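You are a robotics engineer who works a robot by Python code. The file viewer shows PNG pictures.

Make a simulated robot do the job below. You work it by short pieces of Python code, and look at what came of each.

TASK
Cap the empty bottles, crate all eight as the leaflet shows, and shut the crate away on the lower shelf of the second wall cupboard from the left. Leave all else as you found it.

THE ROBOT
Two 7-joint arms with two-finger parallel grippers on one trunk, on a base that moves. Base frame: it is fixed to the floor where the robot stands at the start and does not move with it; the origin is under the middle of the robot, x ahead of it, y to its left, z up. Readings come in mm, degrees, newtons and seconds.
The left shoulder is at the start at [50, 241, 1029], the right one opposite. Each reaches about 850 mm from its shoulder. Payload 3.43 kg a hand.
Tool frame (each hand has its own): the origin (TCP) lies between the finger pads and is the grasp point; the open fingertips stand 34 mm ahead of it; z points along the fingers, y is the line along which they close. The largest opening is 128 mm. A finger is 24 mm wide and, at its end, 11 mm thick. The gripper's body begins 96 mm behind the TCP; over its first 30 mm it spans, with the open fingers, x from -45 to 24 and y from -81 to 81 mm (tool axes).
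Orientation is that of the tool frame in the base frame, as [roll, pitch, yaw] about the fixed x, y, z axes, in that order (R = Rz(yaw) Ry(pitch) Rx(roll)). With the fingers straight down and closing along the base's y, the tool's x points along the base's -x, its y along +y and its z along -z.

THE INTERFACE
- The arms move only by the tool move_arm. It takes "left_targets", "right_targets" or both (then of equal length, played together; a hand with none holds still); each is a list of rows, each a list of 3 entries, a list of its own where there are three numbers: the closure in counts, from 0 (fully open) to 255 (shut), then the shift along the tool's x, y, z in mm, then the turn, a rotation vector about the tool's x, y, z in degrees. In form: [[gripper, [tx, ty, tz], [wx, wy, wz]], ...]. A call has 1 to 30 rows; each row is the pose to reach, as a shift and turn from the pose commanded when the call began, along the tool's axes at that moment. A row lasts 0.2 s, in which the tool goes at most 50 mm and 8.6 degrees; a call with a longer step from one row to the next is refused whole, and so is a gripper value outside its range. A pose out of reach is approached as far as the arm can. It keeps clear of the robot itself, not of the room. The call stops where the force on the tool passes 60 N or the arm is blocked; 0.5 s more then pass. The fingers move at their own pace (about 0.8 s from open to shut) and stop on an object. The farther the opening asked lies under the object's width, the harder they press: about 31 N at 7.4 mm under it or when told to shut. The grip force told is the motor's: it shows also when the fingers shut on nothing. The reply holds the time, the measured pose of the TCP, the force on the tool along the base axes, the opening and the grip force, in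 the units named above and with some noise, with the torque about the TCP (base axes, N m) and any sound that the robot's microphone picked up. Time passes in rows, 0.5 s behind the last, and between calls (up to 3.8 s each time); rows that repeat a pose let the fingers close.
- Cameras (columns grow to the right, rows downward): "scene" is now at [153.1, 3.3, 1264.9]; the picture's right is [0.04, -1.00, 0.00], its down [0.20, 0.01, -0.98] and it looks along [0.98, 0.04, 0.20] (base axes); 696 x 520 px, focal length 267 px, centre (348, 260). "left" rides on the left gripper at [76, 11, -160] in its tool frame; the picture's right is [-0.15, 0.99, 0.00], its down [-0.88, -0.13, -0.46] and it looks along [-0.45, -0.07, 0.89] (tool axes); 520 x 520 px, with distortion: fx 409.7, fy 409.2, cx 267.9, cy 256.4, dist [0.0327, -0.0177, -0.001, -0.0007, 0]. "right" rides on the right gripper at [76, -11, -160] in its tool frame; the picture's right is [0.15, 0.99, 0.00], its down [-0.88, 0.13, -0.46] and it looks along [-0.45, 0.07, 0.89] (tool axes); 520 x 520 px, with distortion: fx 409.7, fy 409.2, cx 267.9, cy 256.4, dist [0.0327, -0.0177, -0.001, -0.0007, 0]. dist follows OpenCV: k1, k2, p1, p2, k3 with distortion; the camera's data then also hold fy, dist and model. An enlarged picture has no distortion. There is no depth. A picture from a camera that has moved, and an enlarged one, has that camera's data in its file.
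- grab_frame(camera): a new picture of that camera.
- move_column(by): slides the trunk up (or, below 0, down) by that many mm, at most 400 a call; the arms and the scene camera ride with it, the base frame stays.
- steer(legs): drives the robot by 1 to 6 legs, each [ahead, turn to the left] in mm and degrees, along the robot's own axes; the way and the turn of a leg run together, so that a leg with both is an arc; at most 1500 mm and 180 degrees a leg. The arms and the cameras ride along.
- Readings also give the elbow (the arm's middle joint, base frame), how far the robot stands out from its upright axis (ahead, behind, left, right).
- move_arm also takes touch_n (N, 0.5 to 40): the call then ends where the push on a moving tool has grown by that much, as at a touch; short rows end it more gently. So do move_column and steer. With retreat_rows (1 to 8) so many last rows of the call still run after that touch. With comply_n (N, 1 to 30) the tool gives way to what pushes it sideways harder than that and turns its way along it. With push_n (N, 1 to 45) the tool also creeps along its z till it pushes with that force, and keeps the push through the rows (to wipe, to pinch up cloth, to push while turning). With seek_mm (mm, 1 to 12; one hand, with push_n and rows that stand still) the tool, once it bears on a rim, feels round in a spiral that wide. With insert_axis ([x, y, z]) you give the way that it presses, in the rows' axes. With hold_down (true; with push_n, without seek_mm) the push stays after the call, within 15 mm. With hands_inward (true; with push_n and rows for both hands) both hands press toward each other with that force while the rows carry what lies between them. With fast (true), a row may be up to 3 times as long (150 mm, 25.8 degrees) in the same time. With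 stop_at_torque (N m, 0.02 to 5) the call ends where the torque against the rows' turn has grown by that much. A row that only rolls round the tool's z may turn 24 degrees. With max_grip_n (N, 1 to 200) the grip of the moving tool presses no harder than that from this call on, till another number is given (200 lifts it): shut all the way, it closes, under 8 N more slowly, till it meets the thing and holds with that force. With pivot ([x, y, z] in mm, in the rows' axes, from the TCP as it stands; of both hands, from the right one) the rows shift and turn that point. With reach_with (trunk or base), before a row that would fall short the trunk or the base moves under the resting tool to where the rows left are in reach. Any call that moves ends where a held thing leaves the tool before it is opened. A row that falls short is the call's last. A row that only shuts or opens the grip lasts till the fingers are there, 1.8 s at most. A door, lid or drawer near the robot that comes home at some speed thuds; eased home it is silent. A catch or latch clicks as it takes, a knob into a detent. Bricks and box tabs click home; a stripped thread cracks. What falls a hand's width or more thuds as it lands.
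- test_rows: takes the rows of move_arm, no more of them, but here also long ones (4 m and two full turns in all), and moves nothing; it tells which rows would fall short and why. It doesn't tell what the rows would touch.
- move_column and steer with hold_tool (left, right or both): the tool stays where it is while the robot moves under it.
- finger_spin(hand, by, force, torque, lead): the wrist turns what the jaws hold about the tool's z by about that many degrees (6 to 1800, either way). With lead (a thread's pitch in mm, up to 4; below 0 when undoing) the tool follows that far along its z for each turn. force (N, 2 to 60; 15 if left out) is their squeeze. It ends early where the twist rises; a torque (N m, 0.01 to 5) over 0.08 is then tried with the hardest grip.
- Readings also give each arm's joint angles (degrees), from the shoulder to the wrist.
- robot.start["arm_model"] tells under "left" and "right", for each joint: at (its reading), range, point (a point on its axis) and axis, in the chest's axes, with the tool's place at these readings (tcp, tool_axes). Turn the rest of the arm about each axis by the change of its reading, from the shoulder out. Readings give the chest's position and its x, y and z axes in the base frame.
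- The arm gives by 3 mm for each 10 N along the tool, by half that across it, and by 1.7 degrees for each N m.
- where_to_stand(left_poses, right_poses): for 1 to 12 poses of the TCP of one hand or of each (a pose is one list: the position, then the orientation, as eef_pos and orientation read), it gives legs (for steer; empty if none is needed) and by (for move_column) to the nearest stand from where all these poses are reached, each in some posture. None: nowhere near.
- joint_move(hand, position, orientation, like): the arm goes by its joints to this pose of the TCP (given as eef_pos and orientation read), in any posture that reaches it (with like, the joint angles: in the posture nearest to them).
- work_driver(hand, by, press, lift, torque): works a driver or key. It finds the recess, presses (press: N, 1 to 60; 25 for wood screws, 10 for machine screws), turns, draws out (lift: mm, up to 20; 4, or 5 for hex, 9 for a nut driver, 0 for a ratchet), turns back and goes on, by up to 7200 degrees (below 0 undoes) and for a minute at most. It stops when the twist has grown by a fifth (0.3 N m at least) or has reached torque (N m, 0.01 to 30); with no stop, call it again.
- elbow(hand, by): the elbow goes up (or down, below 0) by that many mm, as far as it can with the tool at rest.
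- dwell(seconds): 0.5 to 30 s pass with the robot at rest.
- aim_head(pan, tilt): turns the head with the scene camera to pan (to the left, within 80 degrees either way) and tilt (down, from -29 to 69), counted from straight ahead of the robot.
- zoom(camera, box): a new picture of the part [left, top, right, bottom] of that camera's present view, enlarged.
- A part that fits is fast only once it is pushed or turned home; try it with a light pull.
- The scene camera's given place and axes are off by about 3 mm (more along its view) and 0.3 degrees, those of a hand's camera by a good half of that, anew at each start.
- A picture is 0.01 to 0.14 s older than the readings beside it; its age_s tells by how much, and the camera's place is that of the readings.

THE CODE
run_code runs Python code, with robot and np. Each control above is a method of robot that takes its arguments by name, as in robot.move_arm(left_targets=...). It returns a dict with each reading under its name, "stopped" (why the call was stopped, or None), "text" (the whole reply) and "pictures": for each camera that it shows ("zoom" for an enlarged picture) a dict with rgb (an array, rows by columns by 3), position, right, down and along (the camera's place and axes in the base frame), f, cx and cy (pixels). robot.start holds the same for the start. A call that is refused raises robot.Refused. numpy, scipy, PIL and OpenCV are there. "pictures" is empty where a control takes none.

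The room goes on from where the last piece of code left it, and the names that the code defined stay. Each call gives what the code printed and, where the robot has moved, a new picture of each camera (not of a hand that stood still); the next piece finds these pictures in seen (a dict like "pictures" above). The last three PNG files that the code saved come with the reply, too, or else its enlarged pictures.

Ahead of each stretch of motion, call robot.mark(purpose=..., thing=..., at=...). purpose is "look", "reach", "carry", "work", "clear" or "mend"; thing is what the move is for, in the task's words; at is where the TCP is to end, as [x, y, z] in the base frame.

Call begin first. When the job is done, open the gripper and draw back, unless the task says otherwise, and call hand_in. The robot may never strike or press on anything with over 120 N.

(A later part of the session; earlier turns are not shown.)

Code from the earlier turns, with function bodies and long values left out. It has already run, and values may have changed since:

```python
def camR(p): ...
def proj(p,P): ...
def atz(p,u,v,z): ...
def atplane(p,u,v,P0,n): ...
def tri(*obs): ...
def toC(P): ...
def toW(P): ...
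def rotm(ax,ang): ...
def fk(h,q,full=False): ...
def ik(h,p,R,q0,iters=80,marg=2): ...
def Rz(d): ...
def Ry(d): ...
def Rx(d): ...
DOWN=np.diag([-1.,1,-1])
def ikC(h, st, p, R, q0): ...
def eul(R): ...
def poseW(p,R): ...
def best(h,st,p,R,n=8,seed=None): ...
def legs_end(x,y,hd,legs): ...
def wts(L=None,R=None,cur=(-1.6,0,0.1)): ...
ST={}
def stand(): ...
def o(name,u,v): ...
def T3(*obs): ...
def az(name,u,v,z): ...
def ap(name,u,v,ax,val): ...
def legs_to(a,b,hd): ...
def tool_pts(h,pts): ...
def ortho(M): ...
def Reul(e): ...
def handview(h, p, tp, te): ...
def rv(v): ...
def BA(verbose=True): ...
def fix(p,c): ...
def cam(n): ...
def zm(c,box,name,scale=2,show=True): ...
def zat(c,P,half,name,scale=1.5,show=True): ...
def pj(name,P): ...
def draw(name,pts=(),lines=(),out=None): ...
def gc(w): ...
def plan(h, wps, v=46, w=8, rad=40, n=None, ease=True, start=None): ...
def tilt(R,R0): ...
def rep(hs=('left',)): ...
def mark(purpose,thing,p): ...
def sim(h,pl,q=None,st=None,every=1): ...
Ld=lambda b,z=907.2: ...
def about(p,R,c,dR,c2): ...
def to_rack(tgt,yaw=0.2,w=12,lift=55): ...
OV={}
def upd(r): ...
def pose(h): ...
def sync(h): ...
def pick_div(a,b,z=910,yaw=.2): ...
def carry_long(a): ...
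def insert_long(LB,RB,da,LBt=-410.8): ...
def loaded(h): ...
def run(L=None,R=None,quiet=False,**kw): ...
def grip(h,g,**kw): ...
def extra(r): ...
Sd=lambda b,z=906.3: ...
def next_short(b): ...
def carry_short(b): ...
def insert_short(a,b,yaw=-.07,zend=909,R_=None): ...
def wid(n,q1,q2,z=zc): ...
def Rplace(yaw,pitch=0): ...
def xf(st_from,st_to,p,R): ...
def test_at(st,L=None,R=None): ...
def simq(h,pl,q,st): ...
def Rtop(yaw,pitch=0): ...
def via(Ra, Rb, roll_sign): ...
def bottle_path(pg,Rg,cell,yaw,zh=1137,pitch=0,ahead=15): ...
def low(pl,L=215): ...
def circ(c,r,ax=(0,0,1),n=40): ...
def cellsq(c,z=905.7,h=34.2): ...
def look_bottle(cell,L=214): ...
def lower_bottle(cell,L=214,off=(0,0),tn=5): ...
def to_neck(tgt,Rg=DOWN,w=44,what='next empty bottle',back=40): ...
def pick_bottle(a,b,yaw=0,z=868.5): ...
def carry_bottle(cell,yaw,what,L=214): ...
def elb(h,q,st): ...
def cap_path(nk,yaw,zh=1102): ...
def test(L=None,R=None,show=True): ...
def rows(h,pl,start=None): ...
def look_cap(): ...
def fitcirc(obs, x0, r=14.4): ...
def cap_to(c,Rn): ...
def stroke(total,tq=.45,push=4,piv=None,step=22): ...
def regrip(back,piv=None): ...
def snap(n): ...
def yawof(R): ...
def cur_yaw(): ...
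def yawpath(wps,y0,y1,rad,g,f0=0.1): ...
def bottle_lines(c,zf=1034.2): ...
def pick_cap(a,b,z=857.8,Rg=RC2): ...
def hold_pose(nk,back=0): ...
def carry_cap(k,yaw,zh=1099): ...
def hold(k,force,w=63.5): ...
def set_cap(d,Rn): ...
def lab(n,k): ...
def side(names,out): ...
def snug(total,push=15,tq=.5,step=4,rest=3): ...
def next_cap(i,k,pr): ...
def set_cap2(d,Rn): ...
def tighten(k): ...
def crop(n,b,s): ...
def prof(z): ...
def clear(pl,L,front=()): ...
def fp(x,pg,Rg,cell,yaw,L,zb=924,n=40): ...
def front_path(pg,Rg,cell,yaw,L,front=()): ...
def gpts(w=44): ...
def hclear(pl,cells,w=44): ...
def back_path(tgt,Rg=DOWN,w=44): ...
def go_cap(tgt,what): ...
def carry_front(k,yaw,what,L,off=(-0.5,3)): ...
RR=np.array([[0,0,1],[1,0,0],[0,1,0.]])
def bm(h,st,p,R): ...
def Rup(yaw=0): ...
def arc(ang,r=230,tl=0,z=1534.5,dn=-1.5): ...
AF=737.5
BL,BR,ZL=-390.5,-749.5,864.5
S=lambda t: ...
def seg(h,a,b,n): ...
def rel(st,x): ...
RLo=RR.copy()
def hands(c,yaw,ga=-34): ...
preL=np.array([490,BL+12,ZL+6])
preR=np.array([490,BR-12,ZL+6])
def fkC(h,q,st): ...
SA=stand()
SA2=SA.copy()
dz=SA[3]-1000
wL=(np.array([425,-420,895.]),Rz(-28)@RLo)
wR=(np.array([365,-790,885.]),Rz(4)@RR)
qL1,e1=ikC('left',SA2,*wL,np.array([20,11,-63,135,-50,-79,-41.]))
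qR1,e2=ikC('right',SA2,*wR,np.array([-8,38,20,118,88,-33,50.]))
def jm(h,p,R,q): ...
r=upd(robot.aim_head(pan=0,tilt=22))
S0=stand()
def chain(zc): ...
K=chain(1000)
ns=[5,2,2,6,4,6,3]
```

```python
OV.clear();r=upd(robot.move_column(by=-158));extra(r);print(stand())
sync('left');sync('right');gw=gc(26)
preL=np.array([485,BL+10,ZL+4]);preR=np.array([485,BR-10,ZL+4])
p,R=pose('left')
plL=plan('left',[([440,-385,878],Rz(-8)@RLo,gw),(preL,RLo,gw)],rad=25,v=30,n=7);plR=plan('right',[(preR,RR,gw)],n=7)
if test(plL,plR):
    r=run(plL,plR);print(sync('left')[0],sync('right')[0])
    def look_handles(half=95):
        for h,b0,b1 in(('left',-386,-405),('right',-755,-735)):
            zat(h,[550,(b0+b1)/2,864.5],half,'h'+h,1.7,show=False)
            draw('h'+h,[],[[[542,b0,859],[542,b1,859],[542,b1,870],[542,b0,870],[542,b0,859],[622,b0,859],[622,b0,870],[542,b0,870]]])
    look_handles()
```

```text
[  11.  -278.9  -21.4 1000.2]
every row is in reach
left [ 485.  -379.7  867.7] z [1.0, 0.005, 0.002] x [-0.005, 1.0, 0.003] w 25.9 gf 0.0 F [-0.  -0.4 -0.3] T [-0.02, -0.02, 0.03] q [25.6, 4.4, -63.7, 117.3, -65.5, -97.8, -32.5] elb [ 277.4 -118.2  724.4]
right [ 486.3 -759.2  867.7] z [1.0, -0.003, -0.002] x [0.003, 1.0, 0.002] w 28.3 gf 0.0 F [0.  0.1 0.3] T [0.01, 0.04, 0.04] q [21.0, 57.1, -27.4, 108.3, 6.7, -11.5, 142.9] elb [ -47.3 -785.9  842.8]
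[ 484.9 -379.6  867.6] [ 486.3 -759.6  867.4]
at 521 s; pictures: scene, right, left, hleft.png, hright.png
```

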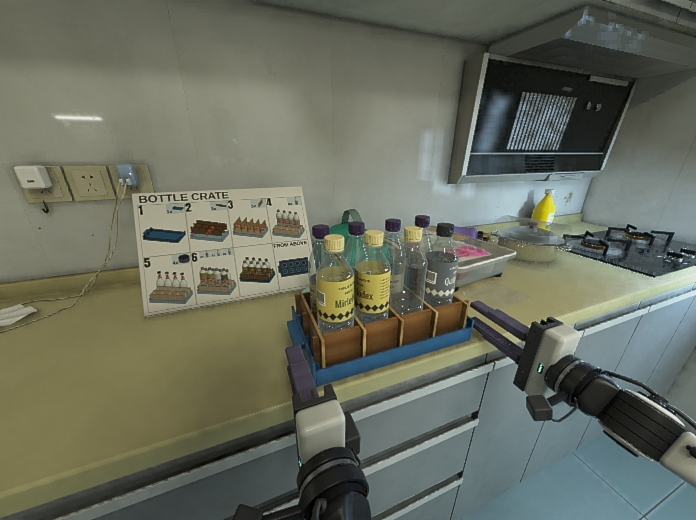

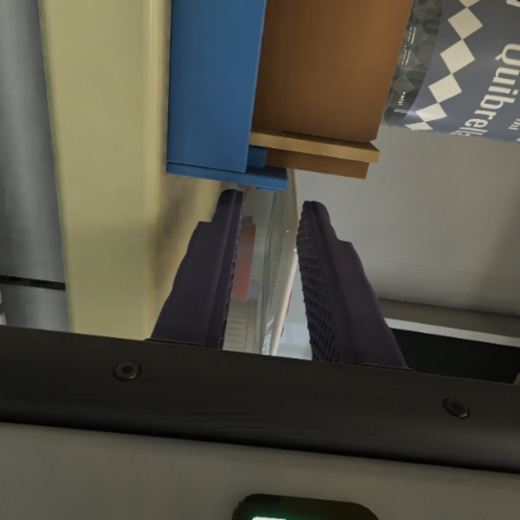

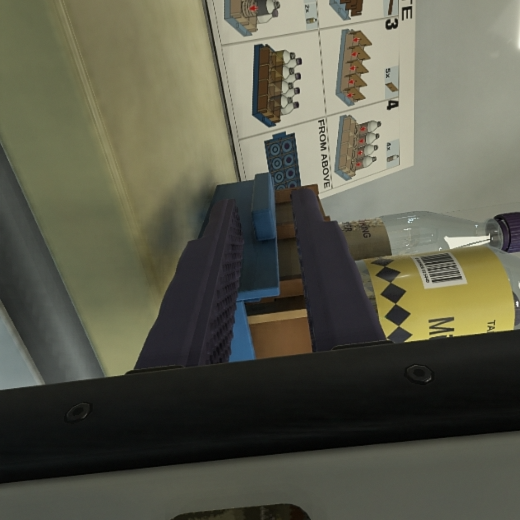

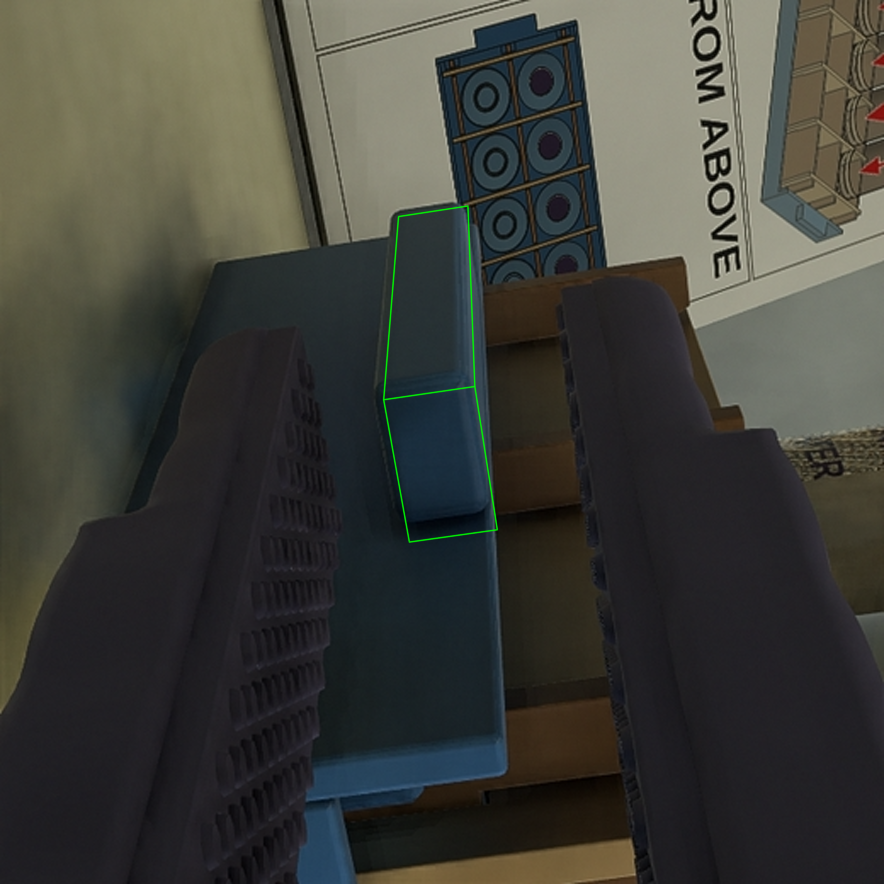

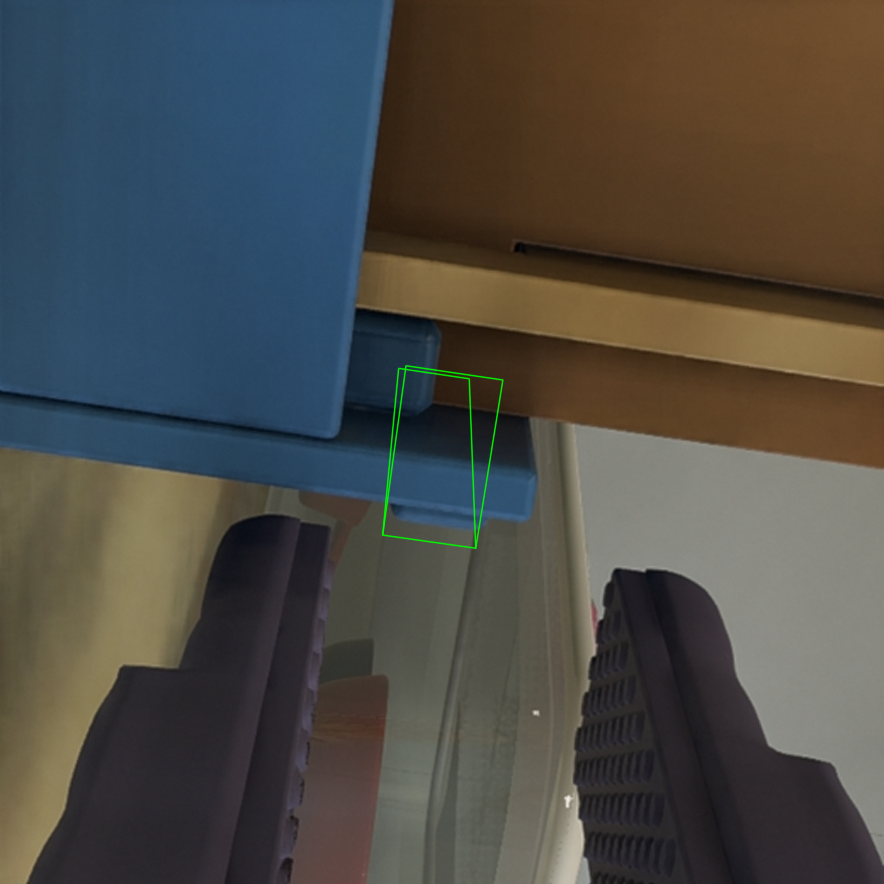

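```python
print('L wall front',ap('hleft',503,735,0,490),ap('hleft',508,772,0,490),'ledge',ap('hleft',377,390,0,542),ap('hleft',470,378,0,542),ap('hleft',412,522,0,542),'rear',ap('hleft',215,263,0,675))
print('R wall front',ap('hright',530,520,0,490),ap('hright',537,473,0,490),ap('hright',0,447,0,490),'ledge',ap('hright',392,517,0,542),ap('hright',484,528,0,542))
zat('scene',[540,-745,860],30,'sR',1.2);zat('scene',[540,-395,860],30,'sL',1.2)
```

```text
L wall front [ 490.  -403.2  869.6] [ 490.  -407.5  869.5] ledge [ 542.  -384.7  858.4] [ 542.  -384.9  869.6] [ 542.  -402.4  859.8] rear [ 675.  -403.9  820. ]
R wall front [ 490.  -734.2  871. ] [ 490.  -730.   870.9] [ 490.  -734.5  824.5] ledge [ 542.  -752.7  859.8] [ 542.  -752.4  870.6]
at 521 s; pictures: sR.png, sL.png
```

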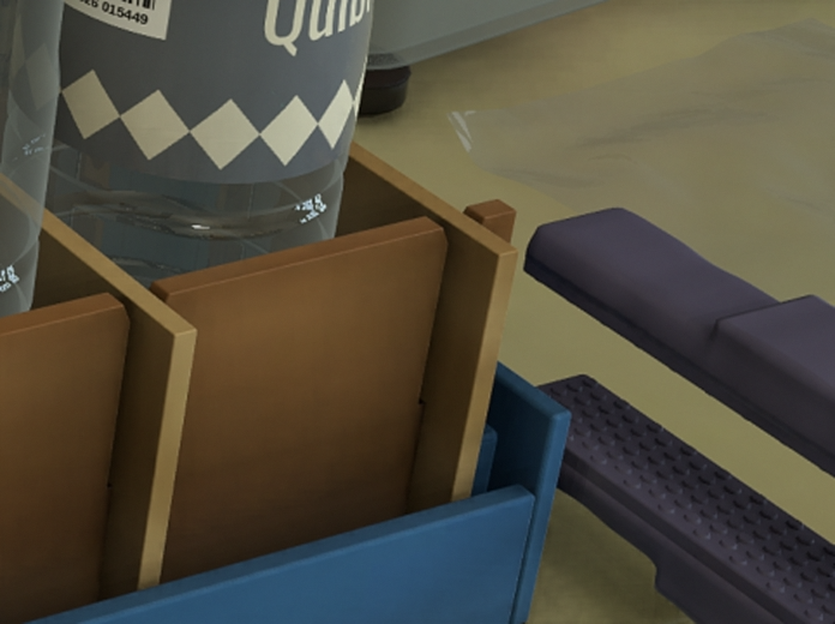

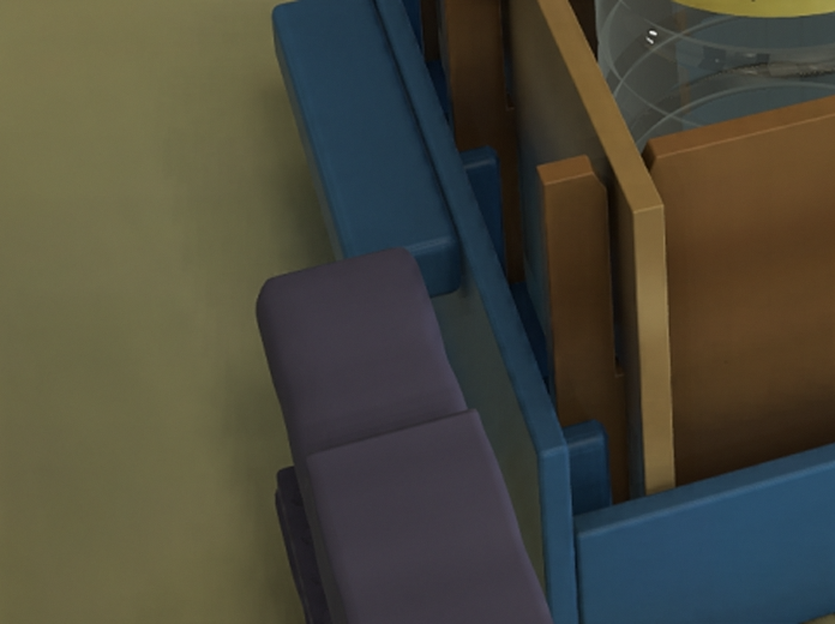

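```python
sync('left');sync('right');mark('reach','crate handles',[548,-388,864.3])
plL=plan('left',[([520,-386.5,865],RLo,gw),([549,-388,864.2],RLo,gw)],n=5,ease=False,rad=10);plR=plan('right',[([520,-751,865.5],RR,gw),([549,-749.6,865],RR,gw)],n=5,ease=False,rad=10)
r=run(plL,plR,touch_n=4);print(sync('left')[0],sync('right')[0]);look_handles(110)
```

```text
left [ 548.1 -387.8  864.2] z [1.0, -0.002, 0.002] x [0.002, 1.0, 0.003] w 25.9 gf 0.0 F [-0.9  0.5 -0.2] T [0.03, -0.04, 0.02] q [29.5, 6.2, -56.8, 110.2, -58.2, -89.8, -28.8] elb [ 300.8 -114.8  736.8]
right [ 547.4 -749.7  865.1] z [1.0, 0.007, 0.0] x [-0.007, 1.0, 0.003] w 26.4 gf 0.0 F [-0.8  0.5  0. ] T [0.0, -0.03, 0.02] q [35.4, 49.2, -38.7, 97.2, 9.7, -11.5, 138.1] elb [  11.  -782.5  834.9]
[ 548.6 -387.8  864.1] [ 547.4 -750.   865.3]
at 524 s; pictures: scene, right, left, hleft.png, hright.png
```

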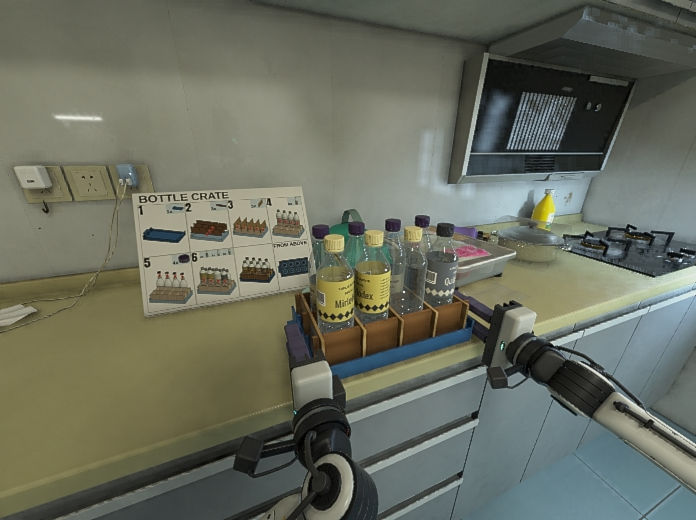

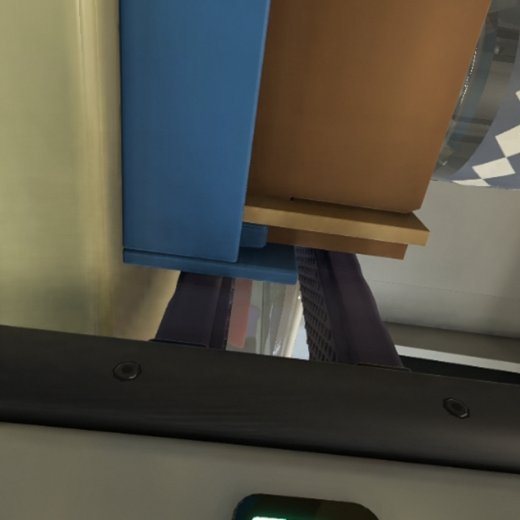

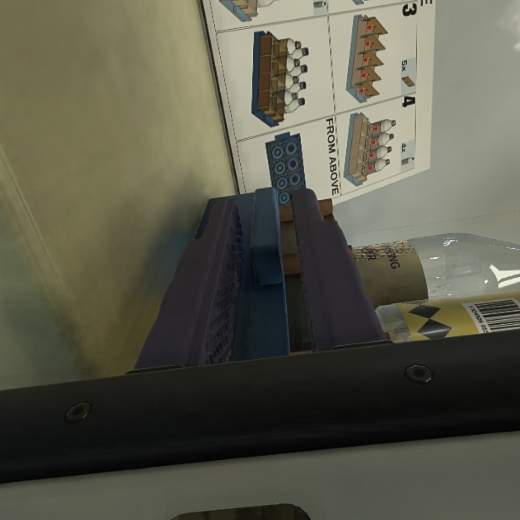

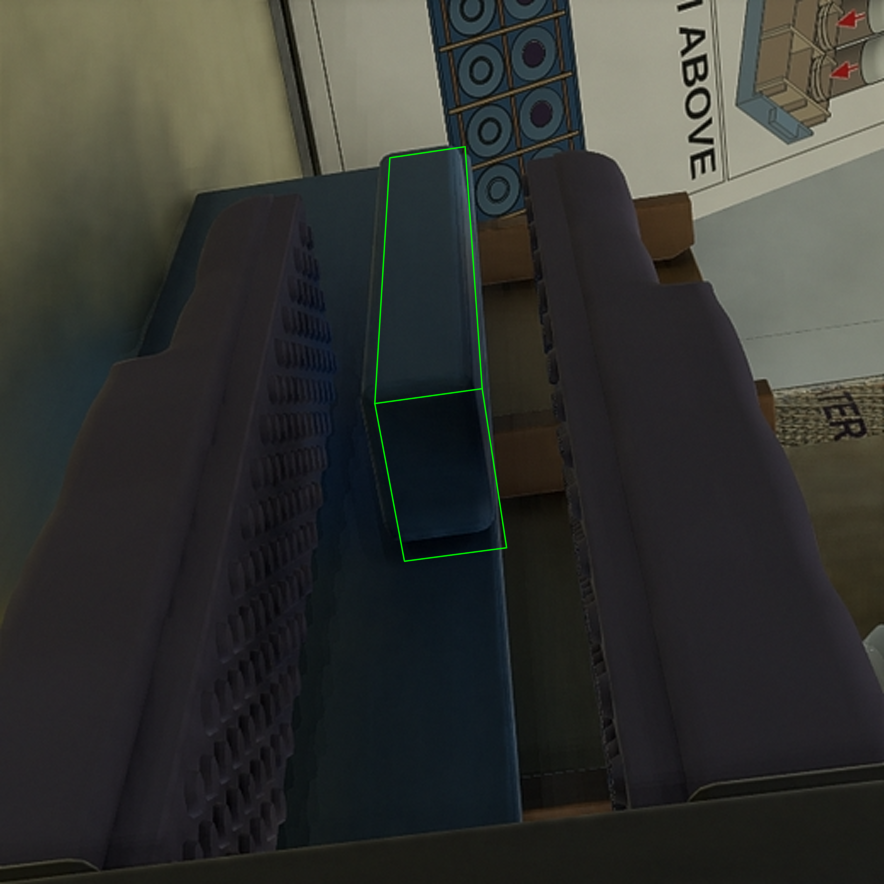

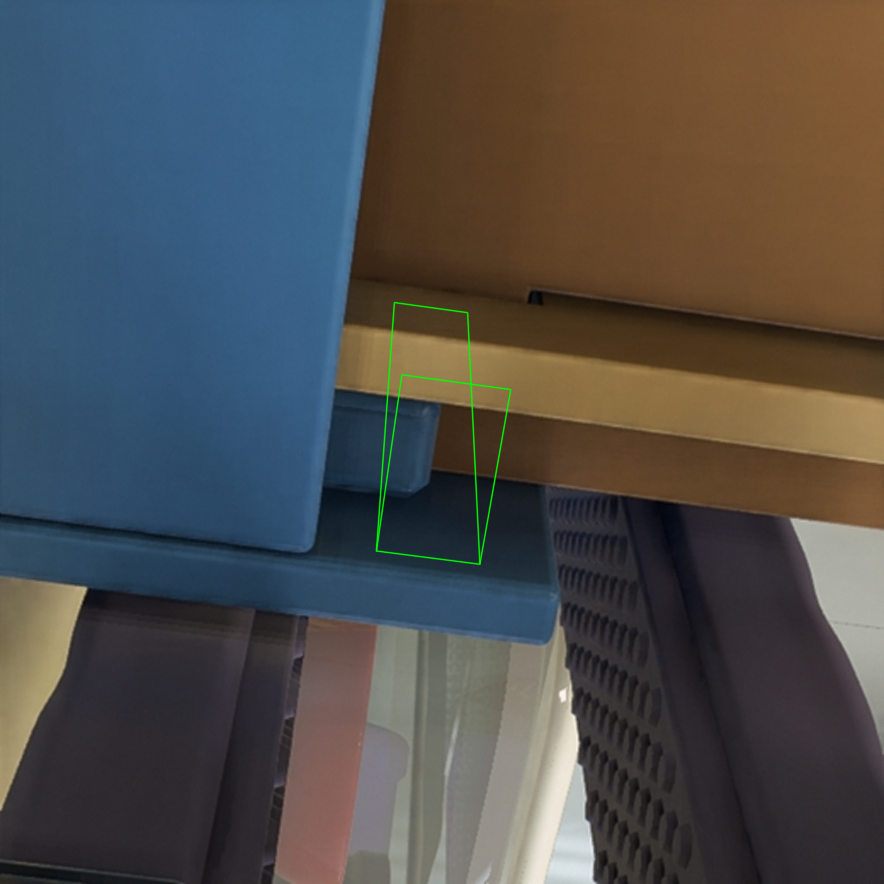

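```python
sync('left');sync('right');pl_,Rl=pose('left');pr,Rr=pose('right')
r=run([(pl_,Rl,255)],[(pr,Rr,255)],max_grip_n=200)
if 8<ST['left_width']<14 and 8<ST['right_width']<14:
    mark('carry','crate',[756,-86,1596])
    pl_,Rl=sync('left');pr,Rr=sync('right');print(pl_,pr)
    GC=np.array([582.5,-568.7,864.5]);GO={'left':(pl_-GC,Rl),'right':(pr-GC,Rr)}
    r=run([(pl_+[0,0,z],Rl,255) for z in(4,12,24,36,42)],[(pr+[0,0,z],Rr,255) for z in(4,12,24,36,42)])
    print(sync('left')[0],sync('right')[0]);zm('scene',[260,190,560,410],'cS',1.7)
```

```text
left [ 549.  -388.4  864.6] z [1.0, -0.0, -0.002] x [0.0, 1.0, -0.002] w 11.6 gf 30.7 F [-0.9 -1.2 -0.1] T [-0.08, 0.16, 0.68] q [29.4, 6.1, -56.6, 110.3, -58.1, -89.9, -28.7] elb [ 304.3 -113.2  734.6]
right [ 547.8 -751.1  864.7] z [1.0, 0.007, -0.002] x [-0.007, 1.0, 0.002] w 12.1 gf 31.2 F [ 0.4  1.6 -1.9] T [-0.05, -0.15, -0.77] q [35.5, 49.2, -38.8, 97.2, 9.8, -11.5, 138.0] elb [  11.  -782.5  834.9]
[ 549.3 -388.2  864.2] [ 547.7 -751.1  864.7]
left [ 550.  -387.3  906.2] z [1.0, 0.002, -0.007] x [-0.002, 1.0, 0.0] w 11.6 gf 31.1 F [-0.  -1.  -4.6] T [0.05, 0.33, 0.39] q [33.6, 3.9, -54.7, 113.3, -55.2, -92.9, -35.4] elb [ 315.6 -130.4  749.3]
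right [ 548.7 -750.9  907.7] z [1.0, 0.007, -0.009] x [-0.007, 1.0, 0.002] w 11.9 gf 31.5 F [-0.2 -0.6 -5.8] T [-0.1, 0.05, -0.47] q [42.7, 52.8, -42.7, 100.1, 16.1, -15.9, 137.5] elb [  18.5 -797.5  863.6]
[ 550.  -388.   906.1] [ 549.  -750.6  907.6]
at 527 s; pictures: scene, right, left, cS.png
```

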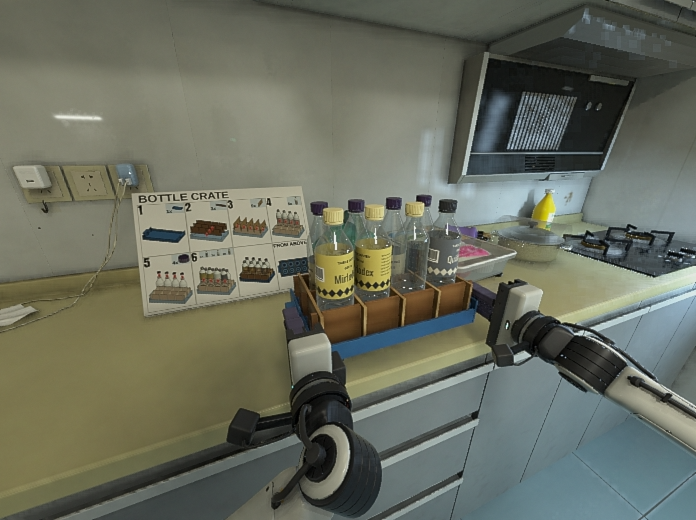

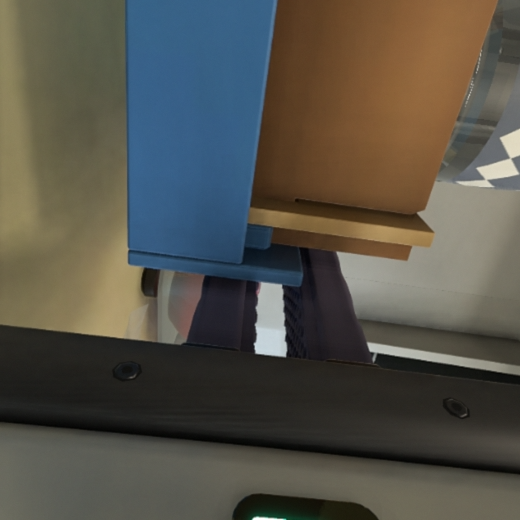

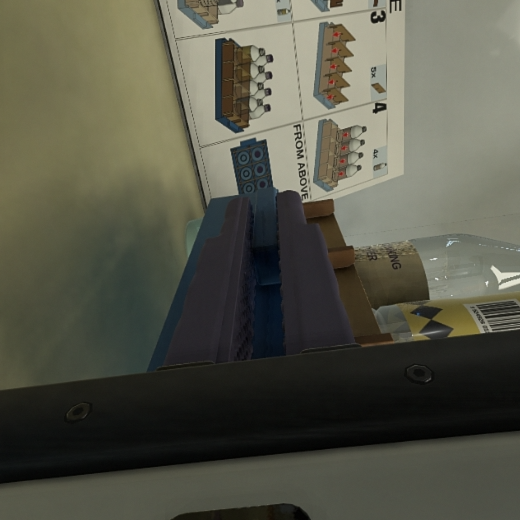

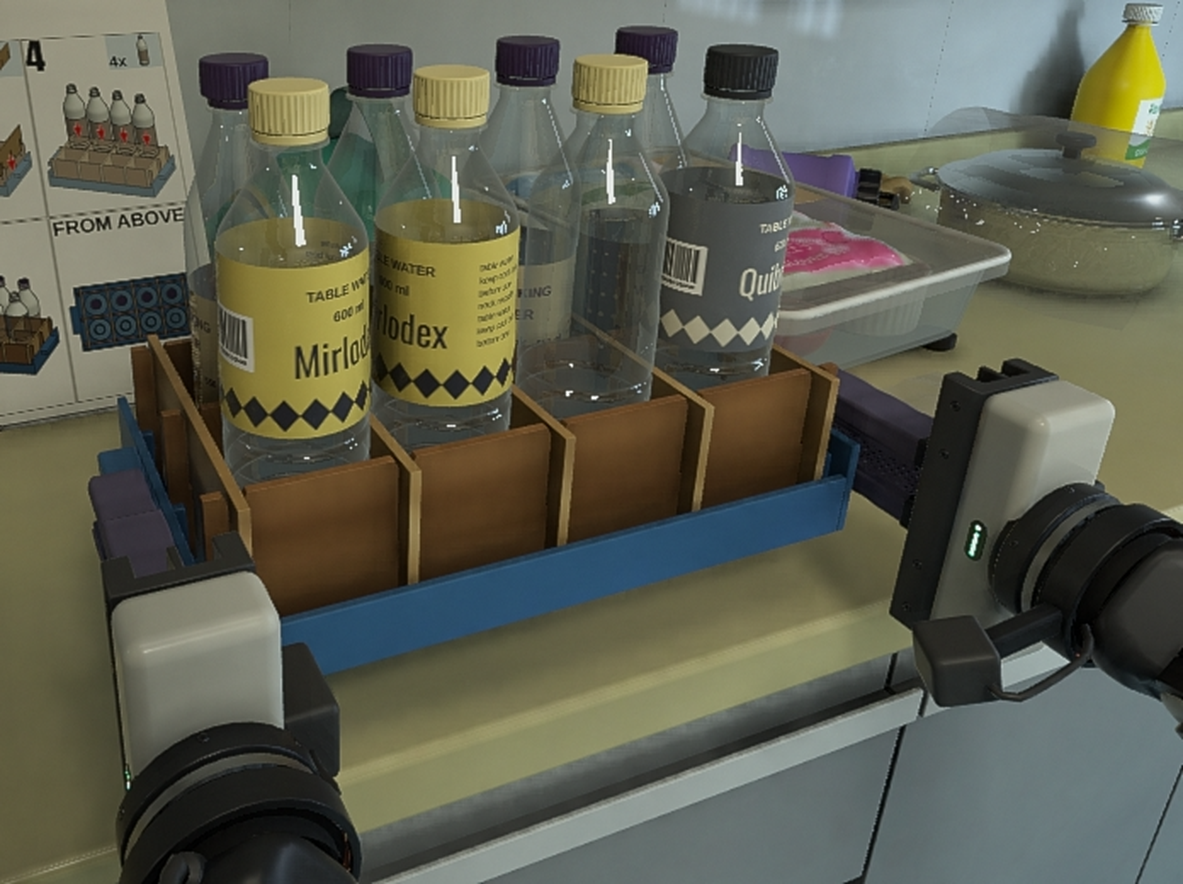

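```python
OV.clear();r=upd(robot.move_column(by=225));extra(r);rep(('left','right'));print(stand(),ST['trunk travel left (down, up)'])
if not r['stopped']:
    r=upd(robot.steer(legs=[[0,-stand()[2]]]));extra(r);rep(('left','right'));print(stand())
    r=upd(robot.aim_head(pan=0,tilt=-8));extra(r)
    zm('scene',[190,90,510,330],'dT',2)
```

```text
left [ 550.4 -388.8 1132.5] z [1.0, 0.002, -0.003] x [-0.002, 1.0, -0.003] w 11.6 gf 31.4 F [ 0.1 -2.7 -4.5] T [0.09, 0.43, 0.64] q [33.6, 4.0, -54.8, 113.3, -55.4, -92.8, -35.2] elb [ 317.2 -133.5  971.7]
right [ 549.1 -751.3 1132.2] z [1.0, 0.009, -0.003] x [-0.009, 1.0, 0.0] w 11.9 gf 30.6 F [ 0.2  1.4 -5.7] T [-0.08, -0.03, -0.54] q [43.1, 53.0, -43.3, 100.0, 15.0, -15.6, 138.9] elb [  17.8 -797.3 1090.3]
[  11.8 -278.9  -21.4 1226. ] [-396.0, 5.0]
left [ 553.6 -186.9 1131.4] z [0.933, 0.36, -0.005] x [-0.36, 0.933, 0.0] w 11.6 gf 31.2 F [ 0.6 -0.2 -5.9] T [0.05, 0.28, 0.09] q [33.6, 3.9, -54.7, 113.3, -55.4, -92.9, -35.4] elb [243.4 -32.7 974.9]
right [ 683.3 -526.3 1132.4] z [0.93, 0.367, -0.002] x [-0.367, 0.93, -0.0] w 11.9 gf 30.9 F [-1.1  0.2 -4.5] T [-0.04, 0.1, 0.08] q [43.1, 53.0, -43.2, 99.9, 15.1, -15.5, 138.9] elb [ 205.1 -759.8 1089.6]
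[  11.9 -278.5   -0.1 1226.1]
at 534 s; pictures: scene, right, left, dT.png
```

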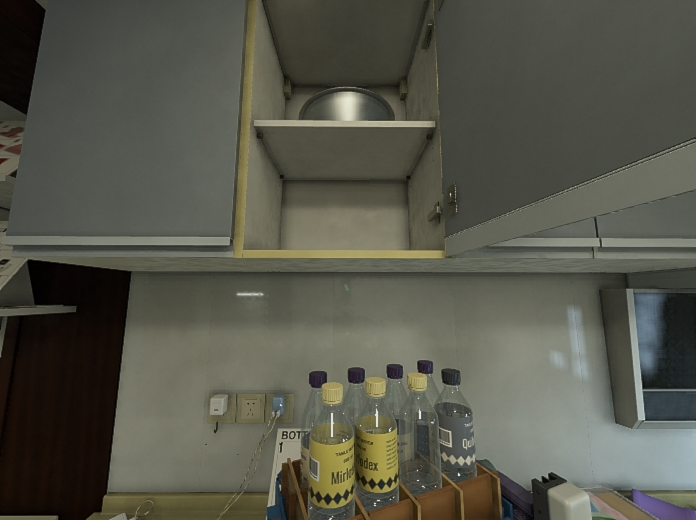

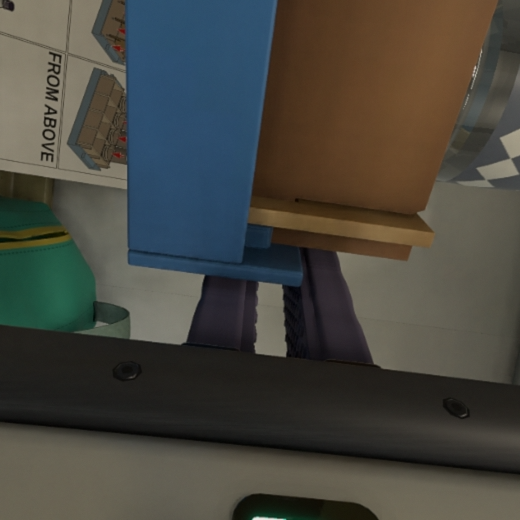

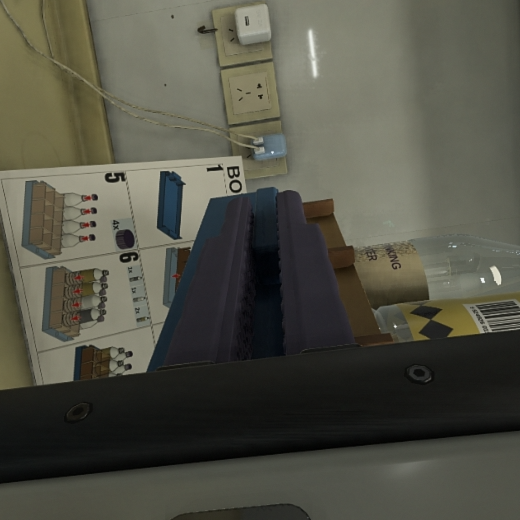

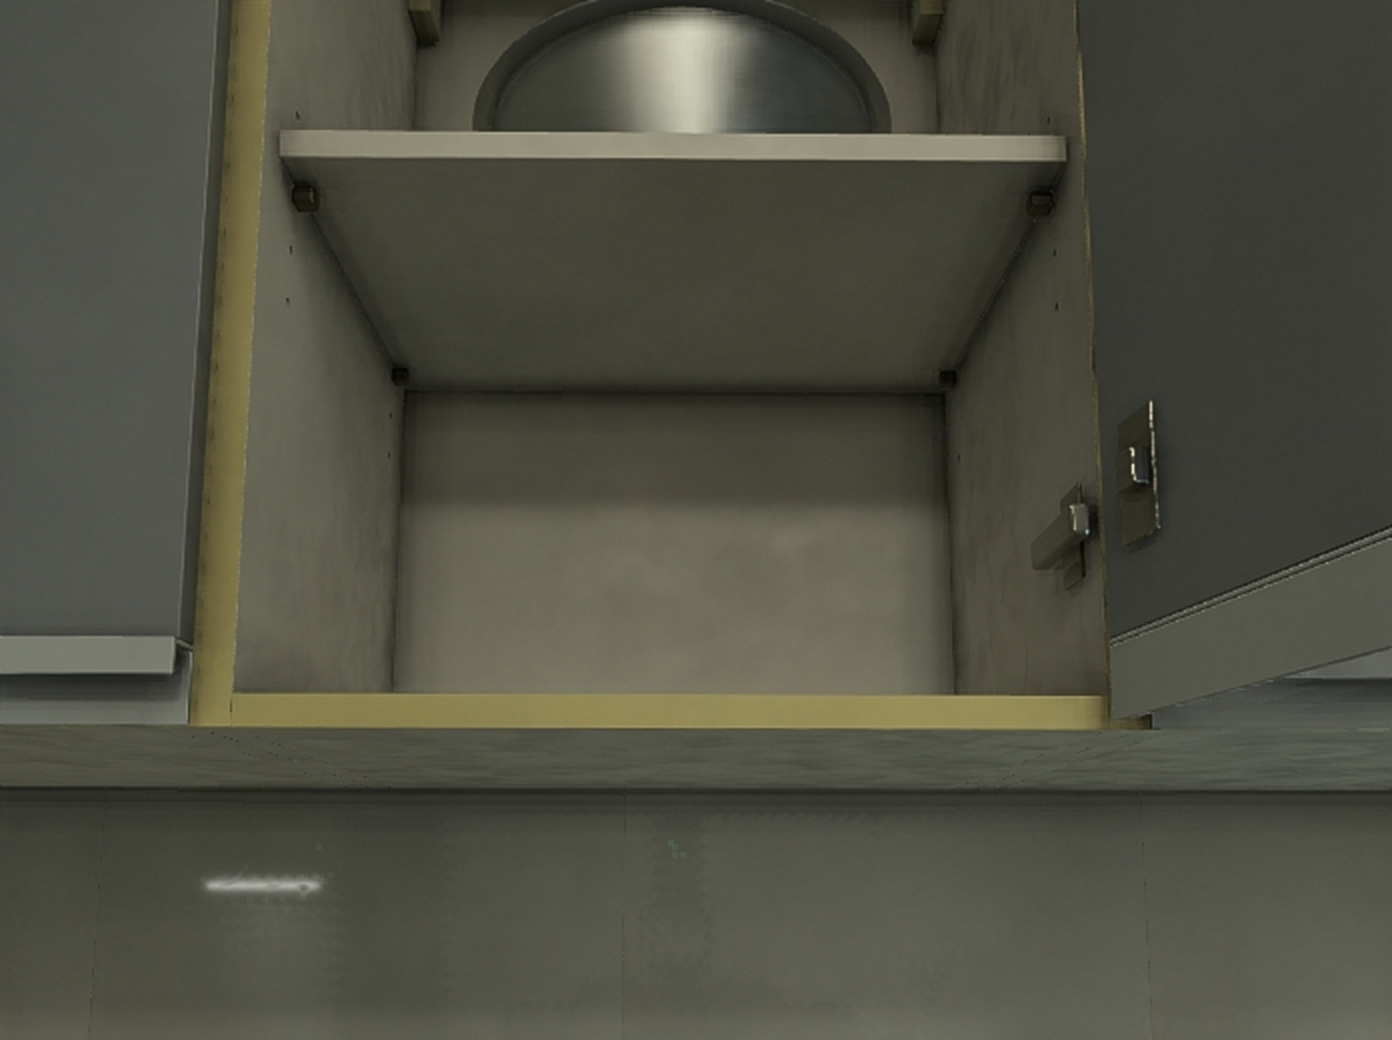

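```python
for nm,q in(('floor L',(233,693)),('floor R',(1104,696)),('under L',(231,725)),('under R',(1104,728))): print(nm,ap('dT',*q,0,AF))
print('shelf',ap('dT',279,155,0,758),ap('dT',1067,162,0,758),'back',ap('dT',405,391,1,-55),ap('dT',945,394,1,-487))
print('door',[az('dT',*q,1535.6).round(1).tolist() for q in((1112,722),(1390,645))],ap('dT',1112,644,0,707),'block',ap('dT',1128,465,0,685),ap('dT',1117,480,0,697))
def crate():
    (pl_,Rl),(pr,Rr)=pose('left'),pose('right');d=pl_-pr;d0=GO['left'][0]-GO['right'][0]
    yaw=np.degrees(np.arctan2(-d[0],d[1])-np.arctan2(-d0[0],d0[1]));Y=Rz(yaw)
    return .5*(pl_-Y@GO['left'][0]+pr-Y@GO['right'][0]),yaw
def crate_rows(wps,n=None,v=36,w=4.5,rad=60):
    c0,y0=crate();cp=plan('left',[(c,Rz(y)) for c,y in wps],start=(c0,Rz(y0)),v=v,w=w,rad=rad,n=n);out=[]
    for h in('left','right'):
        p,R=pose(h);out.append([(c+Y@Rz(-y0)@(p-c0),Y@Rz(-y0)@R,255) for c,Y,g in cp])
    return out+[cp]
sync('left');sync('right');print(crate())
CY=-4;plL,plR,cp=crate_rows([([598,-264,1300],CY),([594,-264,1608],CY)])
print(len(plL));test(plL,plR)
for c,Y,g in cp: 
    cs=np.array([c+Y@[x,y,0] for x in(-93,93) for y in(-166,166)]);print(c,round(yawof(Y@DOWN),1),'rear a',cs[:,0].max().round(),'right b',cs[:,1].min().round(),'top',round(c[2]+196))
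qL=sim('left',plL,every=4);qR=sim('right',plR,every=2)
```

```text
floor L [ 737.5  -53.9 1553.2]
floor R [ 737.5 -487.8 1552.2]
under L [ 737.5  -53.8 1537.1]
under R [ 737.5 -487.  1536.1]
shelf [ 758.   -54.9 1857.5] [ 758.  -489.4 1854.6] back [1049.6  -55.  1853.2] [1047.5 -487.  1850.7]
door [[714.4, -482.4, 1535.6], [542.7, -511.0, 1535.6]] [ 707.  -481.5 1572. ] block [ 685.  -484.8 1652.2] [ 697.  -484.  1649.3]
(array([ 649.8, -343. , 1131.9]), np.float64(21.177055845768848))
16
every row is in reach
[ 645.5 -336.4 1146.1] 19.1 rear a 788.0 right b -524.0 top 1342
[ 636.8 -323.1 1174.3] 14.8 rear a 769.0 right b -507.0 top 1370
[ 628.  -309.8 1202.6] 10.6 rear a 750.0 right b -490.0 top 1399
[ 619.3 -296.5 1230.9] 6.4 rear a 730.0 right b -472.0 top 1427
[ 610.8 -283.5 1259.2] 2.1 rear a 710.0 right b -453.0 top 1455
[ 604.1 -273.5 1288.5] -2.1 rear a 703.0 right b -443.0 top 1485
[ 599.5 -266.8 1320.3] -4.0 rear a 704.0 right b -439.0 top 1516
[ 597.3 -264.1 1353.9] -4.0 rear a 702.0 right b -436.0 top 1550
[ 596.9 -264.  1387.8] -4.0 rear a 701.0 right b -436.0 top 1584
[ 596.4 -264.  1421.7] -4.0 rear a 701.0 right b -436.0 top 1618
[ 596.  -264.  1455.6] -4.0 rear a 700.0 right b -436.0 top 1652
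[ 595.5 -264.  1489.4] -4.0 rear a 700.0 right b -436.0 top 1685
[ 595.1 -264.  1523.3] -4.0 rear a 699.0 right b -436.0 top 1719
[ 594.7 -264.  1557.2] -4.0 rear a 699.0 right b -436.0 top 1753
[ 594.2 -264.  1591.1] -4.0 rear a 699.0 right b -436.0 top 1787
[ 594. -264. 1608.] -4.0 rear a 698.0 right b -436.0 top 1804
0 [ 555.1 -176.4 1145.5] [ 34.    6.  -52.9 116.6 -51.8 -91.3 -37.4] 0.0 [245.6 -21.2 975.8]
4 [ 570.9 -104.1 1258.7] [ 42.6  20.2 -29.3 132.  -10.7 -83.5 -54.3] 0.0 [ 274.4   60.2 1021.2]
8 [ 576.3  -81.4 1387.3] [ 64.7  21.2 -18.9 123.6  13.5 -90.8 -62.9] 0.0 [ 334.    68.1 1118.6]
12 [ 574.6  -81.4 1522.8] [ 89.6  15.8 -18.6 103.9  18.8 -96.8 -67.8] 0.0 [ 362.6   40.4 1243. ]
15 [ 573.5  -81.4 1607.4] [104.5  12.3 -19.   86.4  20.1 -95.3 -71.7] 0.0 [ 352.2   21.8 1320.8]
0 [ 672.2 -520.4 1146.5] [ 40.7  52.4 -39.5 104.9  12.6 -21.9 140. ] 0.0 [ 202.5 -757.9 1085.2]
2 [ 627.4 -495.7 1203. ] [ 41.3  48.2 -34.7 121.    6.5 -48.2 142.6] 0.1 [ 215.5 -743.3 1075.3]
4 [ 582.7 -467.3 1259.6] [ 51.   38.6 -37.5 130.7   1.8 -76.4 141.2] 0.1 [ 265.4 -703.8 1081.1]
6 [ 552.  -446.6 1320.7] [ 64.4  27.7 -40.3 131.6   0.  -97.6 137.4] 0.0 [ 320.8 -652.8 1118.8]
8 [ 549.4 -443.8 1388.2] [  75.5   23.   -36.6  125.7    6.5 -102.6  132.6] 0.0 [ 346.  -630.5 1169.2]
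10 [ 548.5 -443.8 1456. ] [  86.2   19.2  -33.6  116.9   11.2 -104.9  128.4] 0.0 [ 358.2 -611.7 1223.2]
12 [ 547.6 -443.8 1523.7] [  96.7   15.7  -31.7  105.7   14.3 -104.9  124.3] 0.0 [ 358.6 -593.9 1278.3]
14 [ 546.7 -443.8 1591.5] [ 107.3   12.2  -30.6   91.9   16.2 -102.7  120.2] 0.0 [ 347.6 -575.7 1333.1]
15 [ 546.5 -443.8 1608.4] [ 110.    11.3  -30.4   88.    16.5 -101.8  119.2] 0.0 [ 343.1 -570.9 1346.8]
at 534 s; pictures: scene
```

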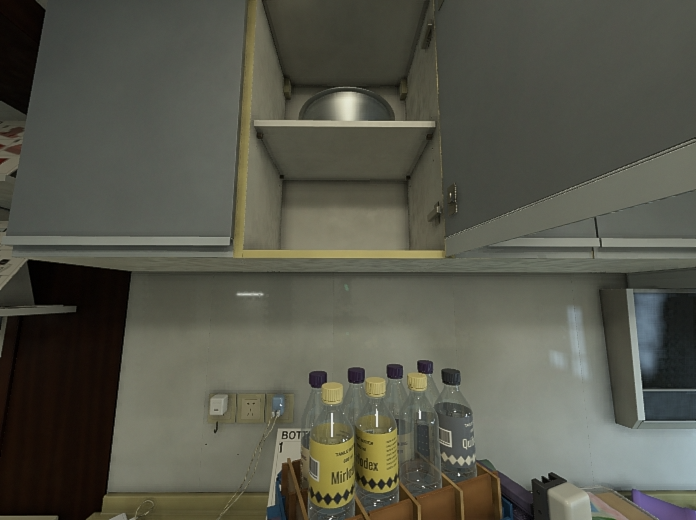

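```python
plL,plR,cp=crate_rows([([598,-264,1290],CY),([596,-264,1400],CY)],rad=50)
if test(plL,plR):
    r=run(plL,plR);sync('left');sync('right');print(crate(),np.linalg.norm(pose('left')[0]-pose('right')[0]),np.linalg.norm(GO['left'][0]-GO['right'][0]),stand())
```

```text
every row is in reach
left [ 574.3  -82.6 1403.7] z [0.996, -0.084, 0.0] x [0.084, 0.996, 0.005] w 11.6 gf 31.1 F [-0.6  2.7 -5.3] T [0.12, 0.38, -0.53] q [67.8, 22.0, -19.2, 122.5, 15.6, -91.6, -62.8] elb [ 336.7   69.9 1134.6]
right [ 550.2 -444.6 1401.2] z [0.997, -0.08, -0.002] x [0.08, 0.997, 0.003] w 11.9 gf 30.9 F [ 2.1 -3.9 -4.7] T [-0.08, -0.02, -0.28] q [77.5, 21.5, -36.2, 123.9, 6.2, -103.7, 131.8] elb [ 347.5 -623.6 1178.1]
(array([ 596. , -265.1, 1402.4]), np.float64(-3.5816664182135693)) 362.87217904852423 362.89905873697984 [  12.4 -277.8   -0.1 1227.3]
at 536 s; pictures: scene, right, left
```

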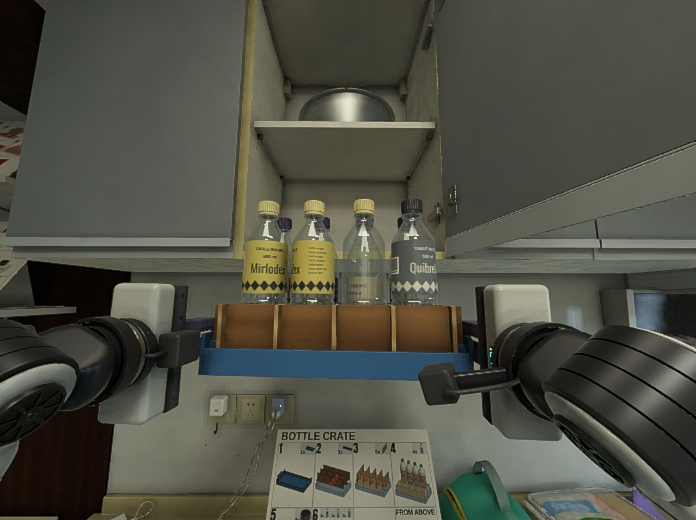

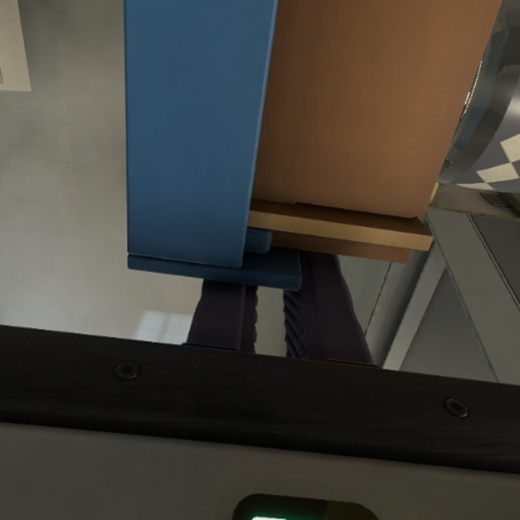

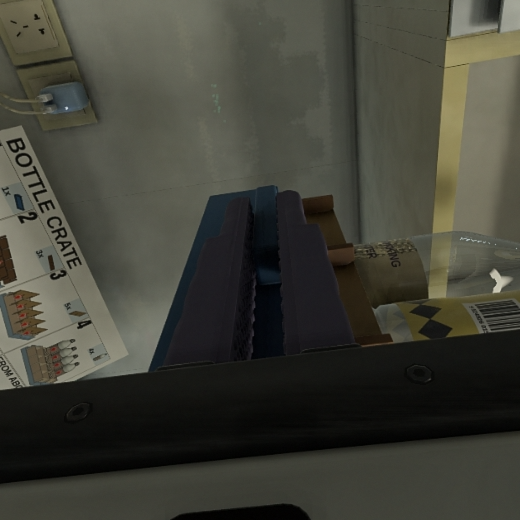

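```python
st=stand();q=np.array(ST['right_joint angles']);pr,Rr=pose('right')
def swivel(h,q,st,p,R,steps,dq=3):
    out=[];q=np.array(q,float)
    for i in range(steps):
        P,Rt,pts,axs=fk(h,q,True);J=np.array([np.r_[np.cross(axs[k],P-pts[k])/300,axs[k]] for k in range(7)]).T
        n=np.linalg.svd(J)[2][-1];n*=np.sign(n[2]);q,e=ikC(h,st,p,R,q+dq*n/abs(n[2]));out.append((q.copy(),e))
    return out
def doorgap(h,q,st):
    P,Rt,pts,axs=fk(h,q,True);B=Rz(st[2]);o_=np.array([st[0],st[1],st[3]]);E=B@pts[3]+o_;W=B@pts[5]+o_
    X=E+(W-E)*np.linspace(0,1,30)[:,None];lat=(X[:,1]-(-481.5-(707-X[:,0])*.187))*.983
    return np.where(X[:,2]>1535,lat,np.hypot(lat,X[:,2]-1535)).min()
top=crate_rows([([594,-264,1608],CY)])[1];st2=st+[120,0,0,0]
ins=[(p+[x,0,0],R,g) for p,R,g in top[-1:] for x in(120,150,180,200)]
for q1,e in [(q,0)]+swivel('right',q,st,pr,Rr,14)[1::2]:
    Q,E=simq('right',top,q1,st);Q2,E2=simq('right',ins,Q[-1],st2)
    print(q1,elb('right',q1,st),'top',round(doorgap('right',Q[-1],st)),'in',[round(doorgap('right',x,st2)) for x in Q2],Q2[-1],round(max(E,E2),1))
```

```text
[  77.5   21.5  -36.2  123.9    6.2 -103.7  131.8] [ 351.1 -622.2 1179.8] top 78 in [58, 57, 56, 55] [108.6   8.8 -32.4  73.7  12.9 -87.9 118.3] 0.0
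[  72.8   15.3  -30.2  124.2    0.3 -104.2  123.5] [ 355.1 -591.9 1154.5] top 88 in [68, 66, 63, 62] [106.3   4.6 -25.6  73.7   6.6 -88.7 113.5] 0.0
[  68.6    7.4  -24.3  124.2   -6.5 -103.7  114.1] [ 355.8 -551.6 1131.9] top 100 in [79, 76, 73, 70] [104.3  -0.4 -18.1  73.6  -0.6 -89.  107.9] 0.0
[  65.    -1.9  -18.4  124.2  -13.9 -101.9  103.7] [ 350.6 -503.1 1113.6] top 112 in [90, 86, 82, 80] [102.8  -6.4  -9.8  73.6  -8.7 -88.5 101.6] 0.0
[ 62.  -12.6 -12.5 124.2 -21.5 -98.4  92.7] [ 337.6 -447.8 1103. ] top 124 in [102, 97, 92, 89] [102.2 -12.9  -0.9  73.6 -17.3 -86.9  95. ] 0.0
[ 60.4 -21.   -8.1 124.2 -26.8 -94.8  84.6] [ 322.7 -405.9 1102.1] top 130 in [108, 103, 97, 94] [102.3 -17.2   5.   73.6 -22.8 -85.4  90.8] 0.0
[ 60.4 -21.   -8.1 124.2 -26.8 -94.8  84.6] [ 322.7 -405.9 1102.1] top 130 in [108, 103, 97, 94] [102.3 -17.2   5.   73.6 -22.8 -85.4  90.8] 0.0
[ 60.4 -21.   -8.1 124.2 -26.8 -94.8  84.6] [ 322.7 -405.9 1102.1] top 130 in [108, 103, 97, 94] [102.3 -17.2   5.   73.6 -22.8 -85.4  90.8] 0.0
at 536 s; pictures: none, as the robot has not moved
```

```python
OV.clear();r=upd(robot.elbow(hand='right',by=-68));extra(r);rep(('left','right'))
sync('left');sync('right');print(crate())
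plL,plR,cp=crate_rows([([594,-264,1610],CY)],v=32)
Q,E=simq('right',plR,np.array(ST['right_joint angles']),stand());gp=[round(doorgap('right',x,stand())) for x in Q];print(gp)
if min(gp)>90 and test(plL,plR):
    r=run(plL,plR);sync('left');sync('right');print(crate(),stand(),doorgap('right',np.array(ST['right_joint angles']),stand()))
```

```text
left [ 573.9  -81.7 1403.5] z [0.997, -0.08, 0.002] x [0.08, 0.997, 0.007] w 11.6 gf 31.2 F [-1.5  3.3 -6. ] T [0.06, 0.46, -0.43] q [68.5, 21.9, -19.1, 122.2, 15.8, -92.0, -62.9] elb [ 339.9   68.8 1136.1]
right [ 549.8 -444.2 1401.6] z [0.997, -0.077, -0.003] x [0.077, 0.997, 0.003] w 11.9 gf 30.7 F [ 1.  -3.6 -6. ] T [-0.04, -0.11, -0.25] q [66.2, -1.1, -19.1, 123.6, -12.7, -102.3, 104.9] elb [ 350.3 -506.9 1115.5]
(array([ 595.7, -264.1, 1402.6]), np.float64(-3.5371006799336566))
[173, 155, 141, 131, 124, 118, 112, 110]
every row is in reach
left [ 575.5  -81.7 1609.8] z [0.996, -0.091, -0.003] x [0.091, 0.996, 0.002] w 11.6 gf 30.7 F [-3.8  2.2 -5.5] T [0.1, 0.46, -0.77] q [105.1, 13.1, -19.2, 85.7, 21.8, -94.4, -72.1] elb [ 348.9   24.7 1324.3]
right [ 544.9 -443.7 1607.3] z [0.996, -0.091, -0.005] x [0.091, 0.996, 0.003] w 11.9 gf 31.0 F [ 3.7 -1.6 -5.4] T [0.07, -0.02, -0.63] q [103.9, -6.5, -10.9, 87.6, -8.6, -103.6, 100.5] elb [ 354.  -483.6 1318.5]
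(array([ 594.4, -264.8, 1608.4]), np.float64(-4.645234978072559)) [  11.9 -278.3   -0.1 1225.1] 111.9664678186394
at 539 s; pictures: scene, right, left
```

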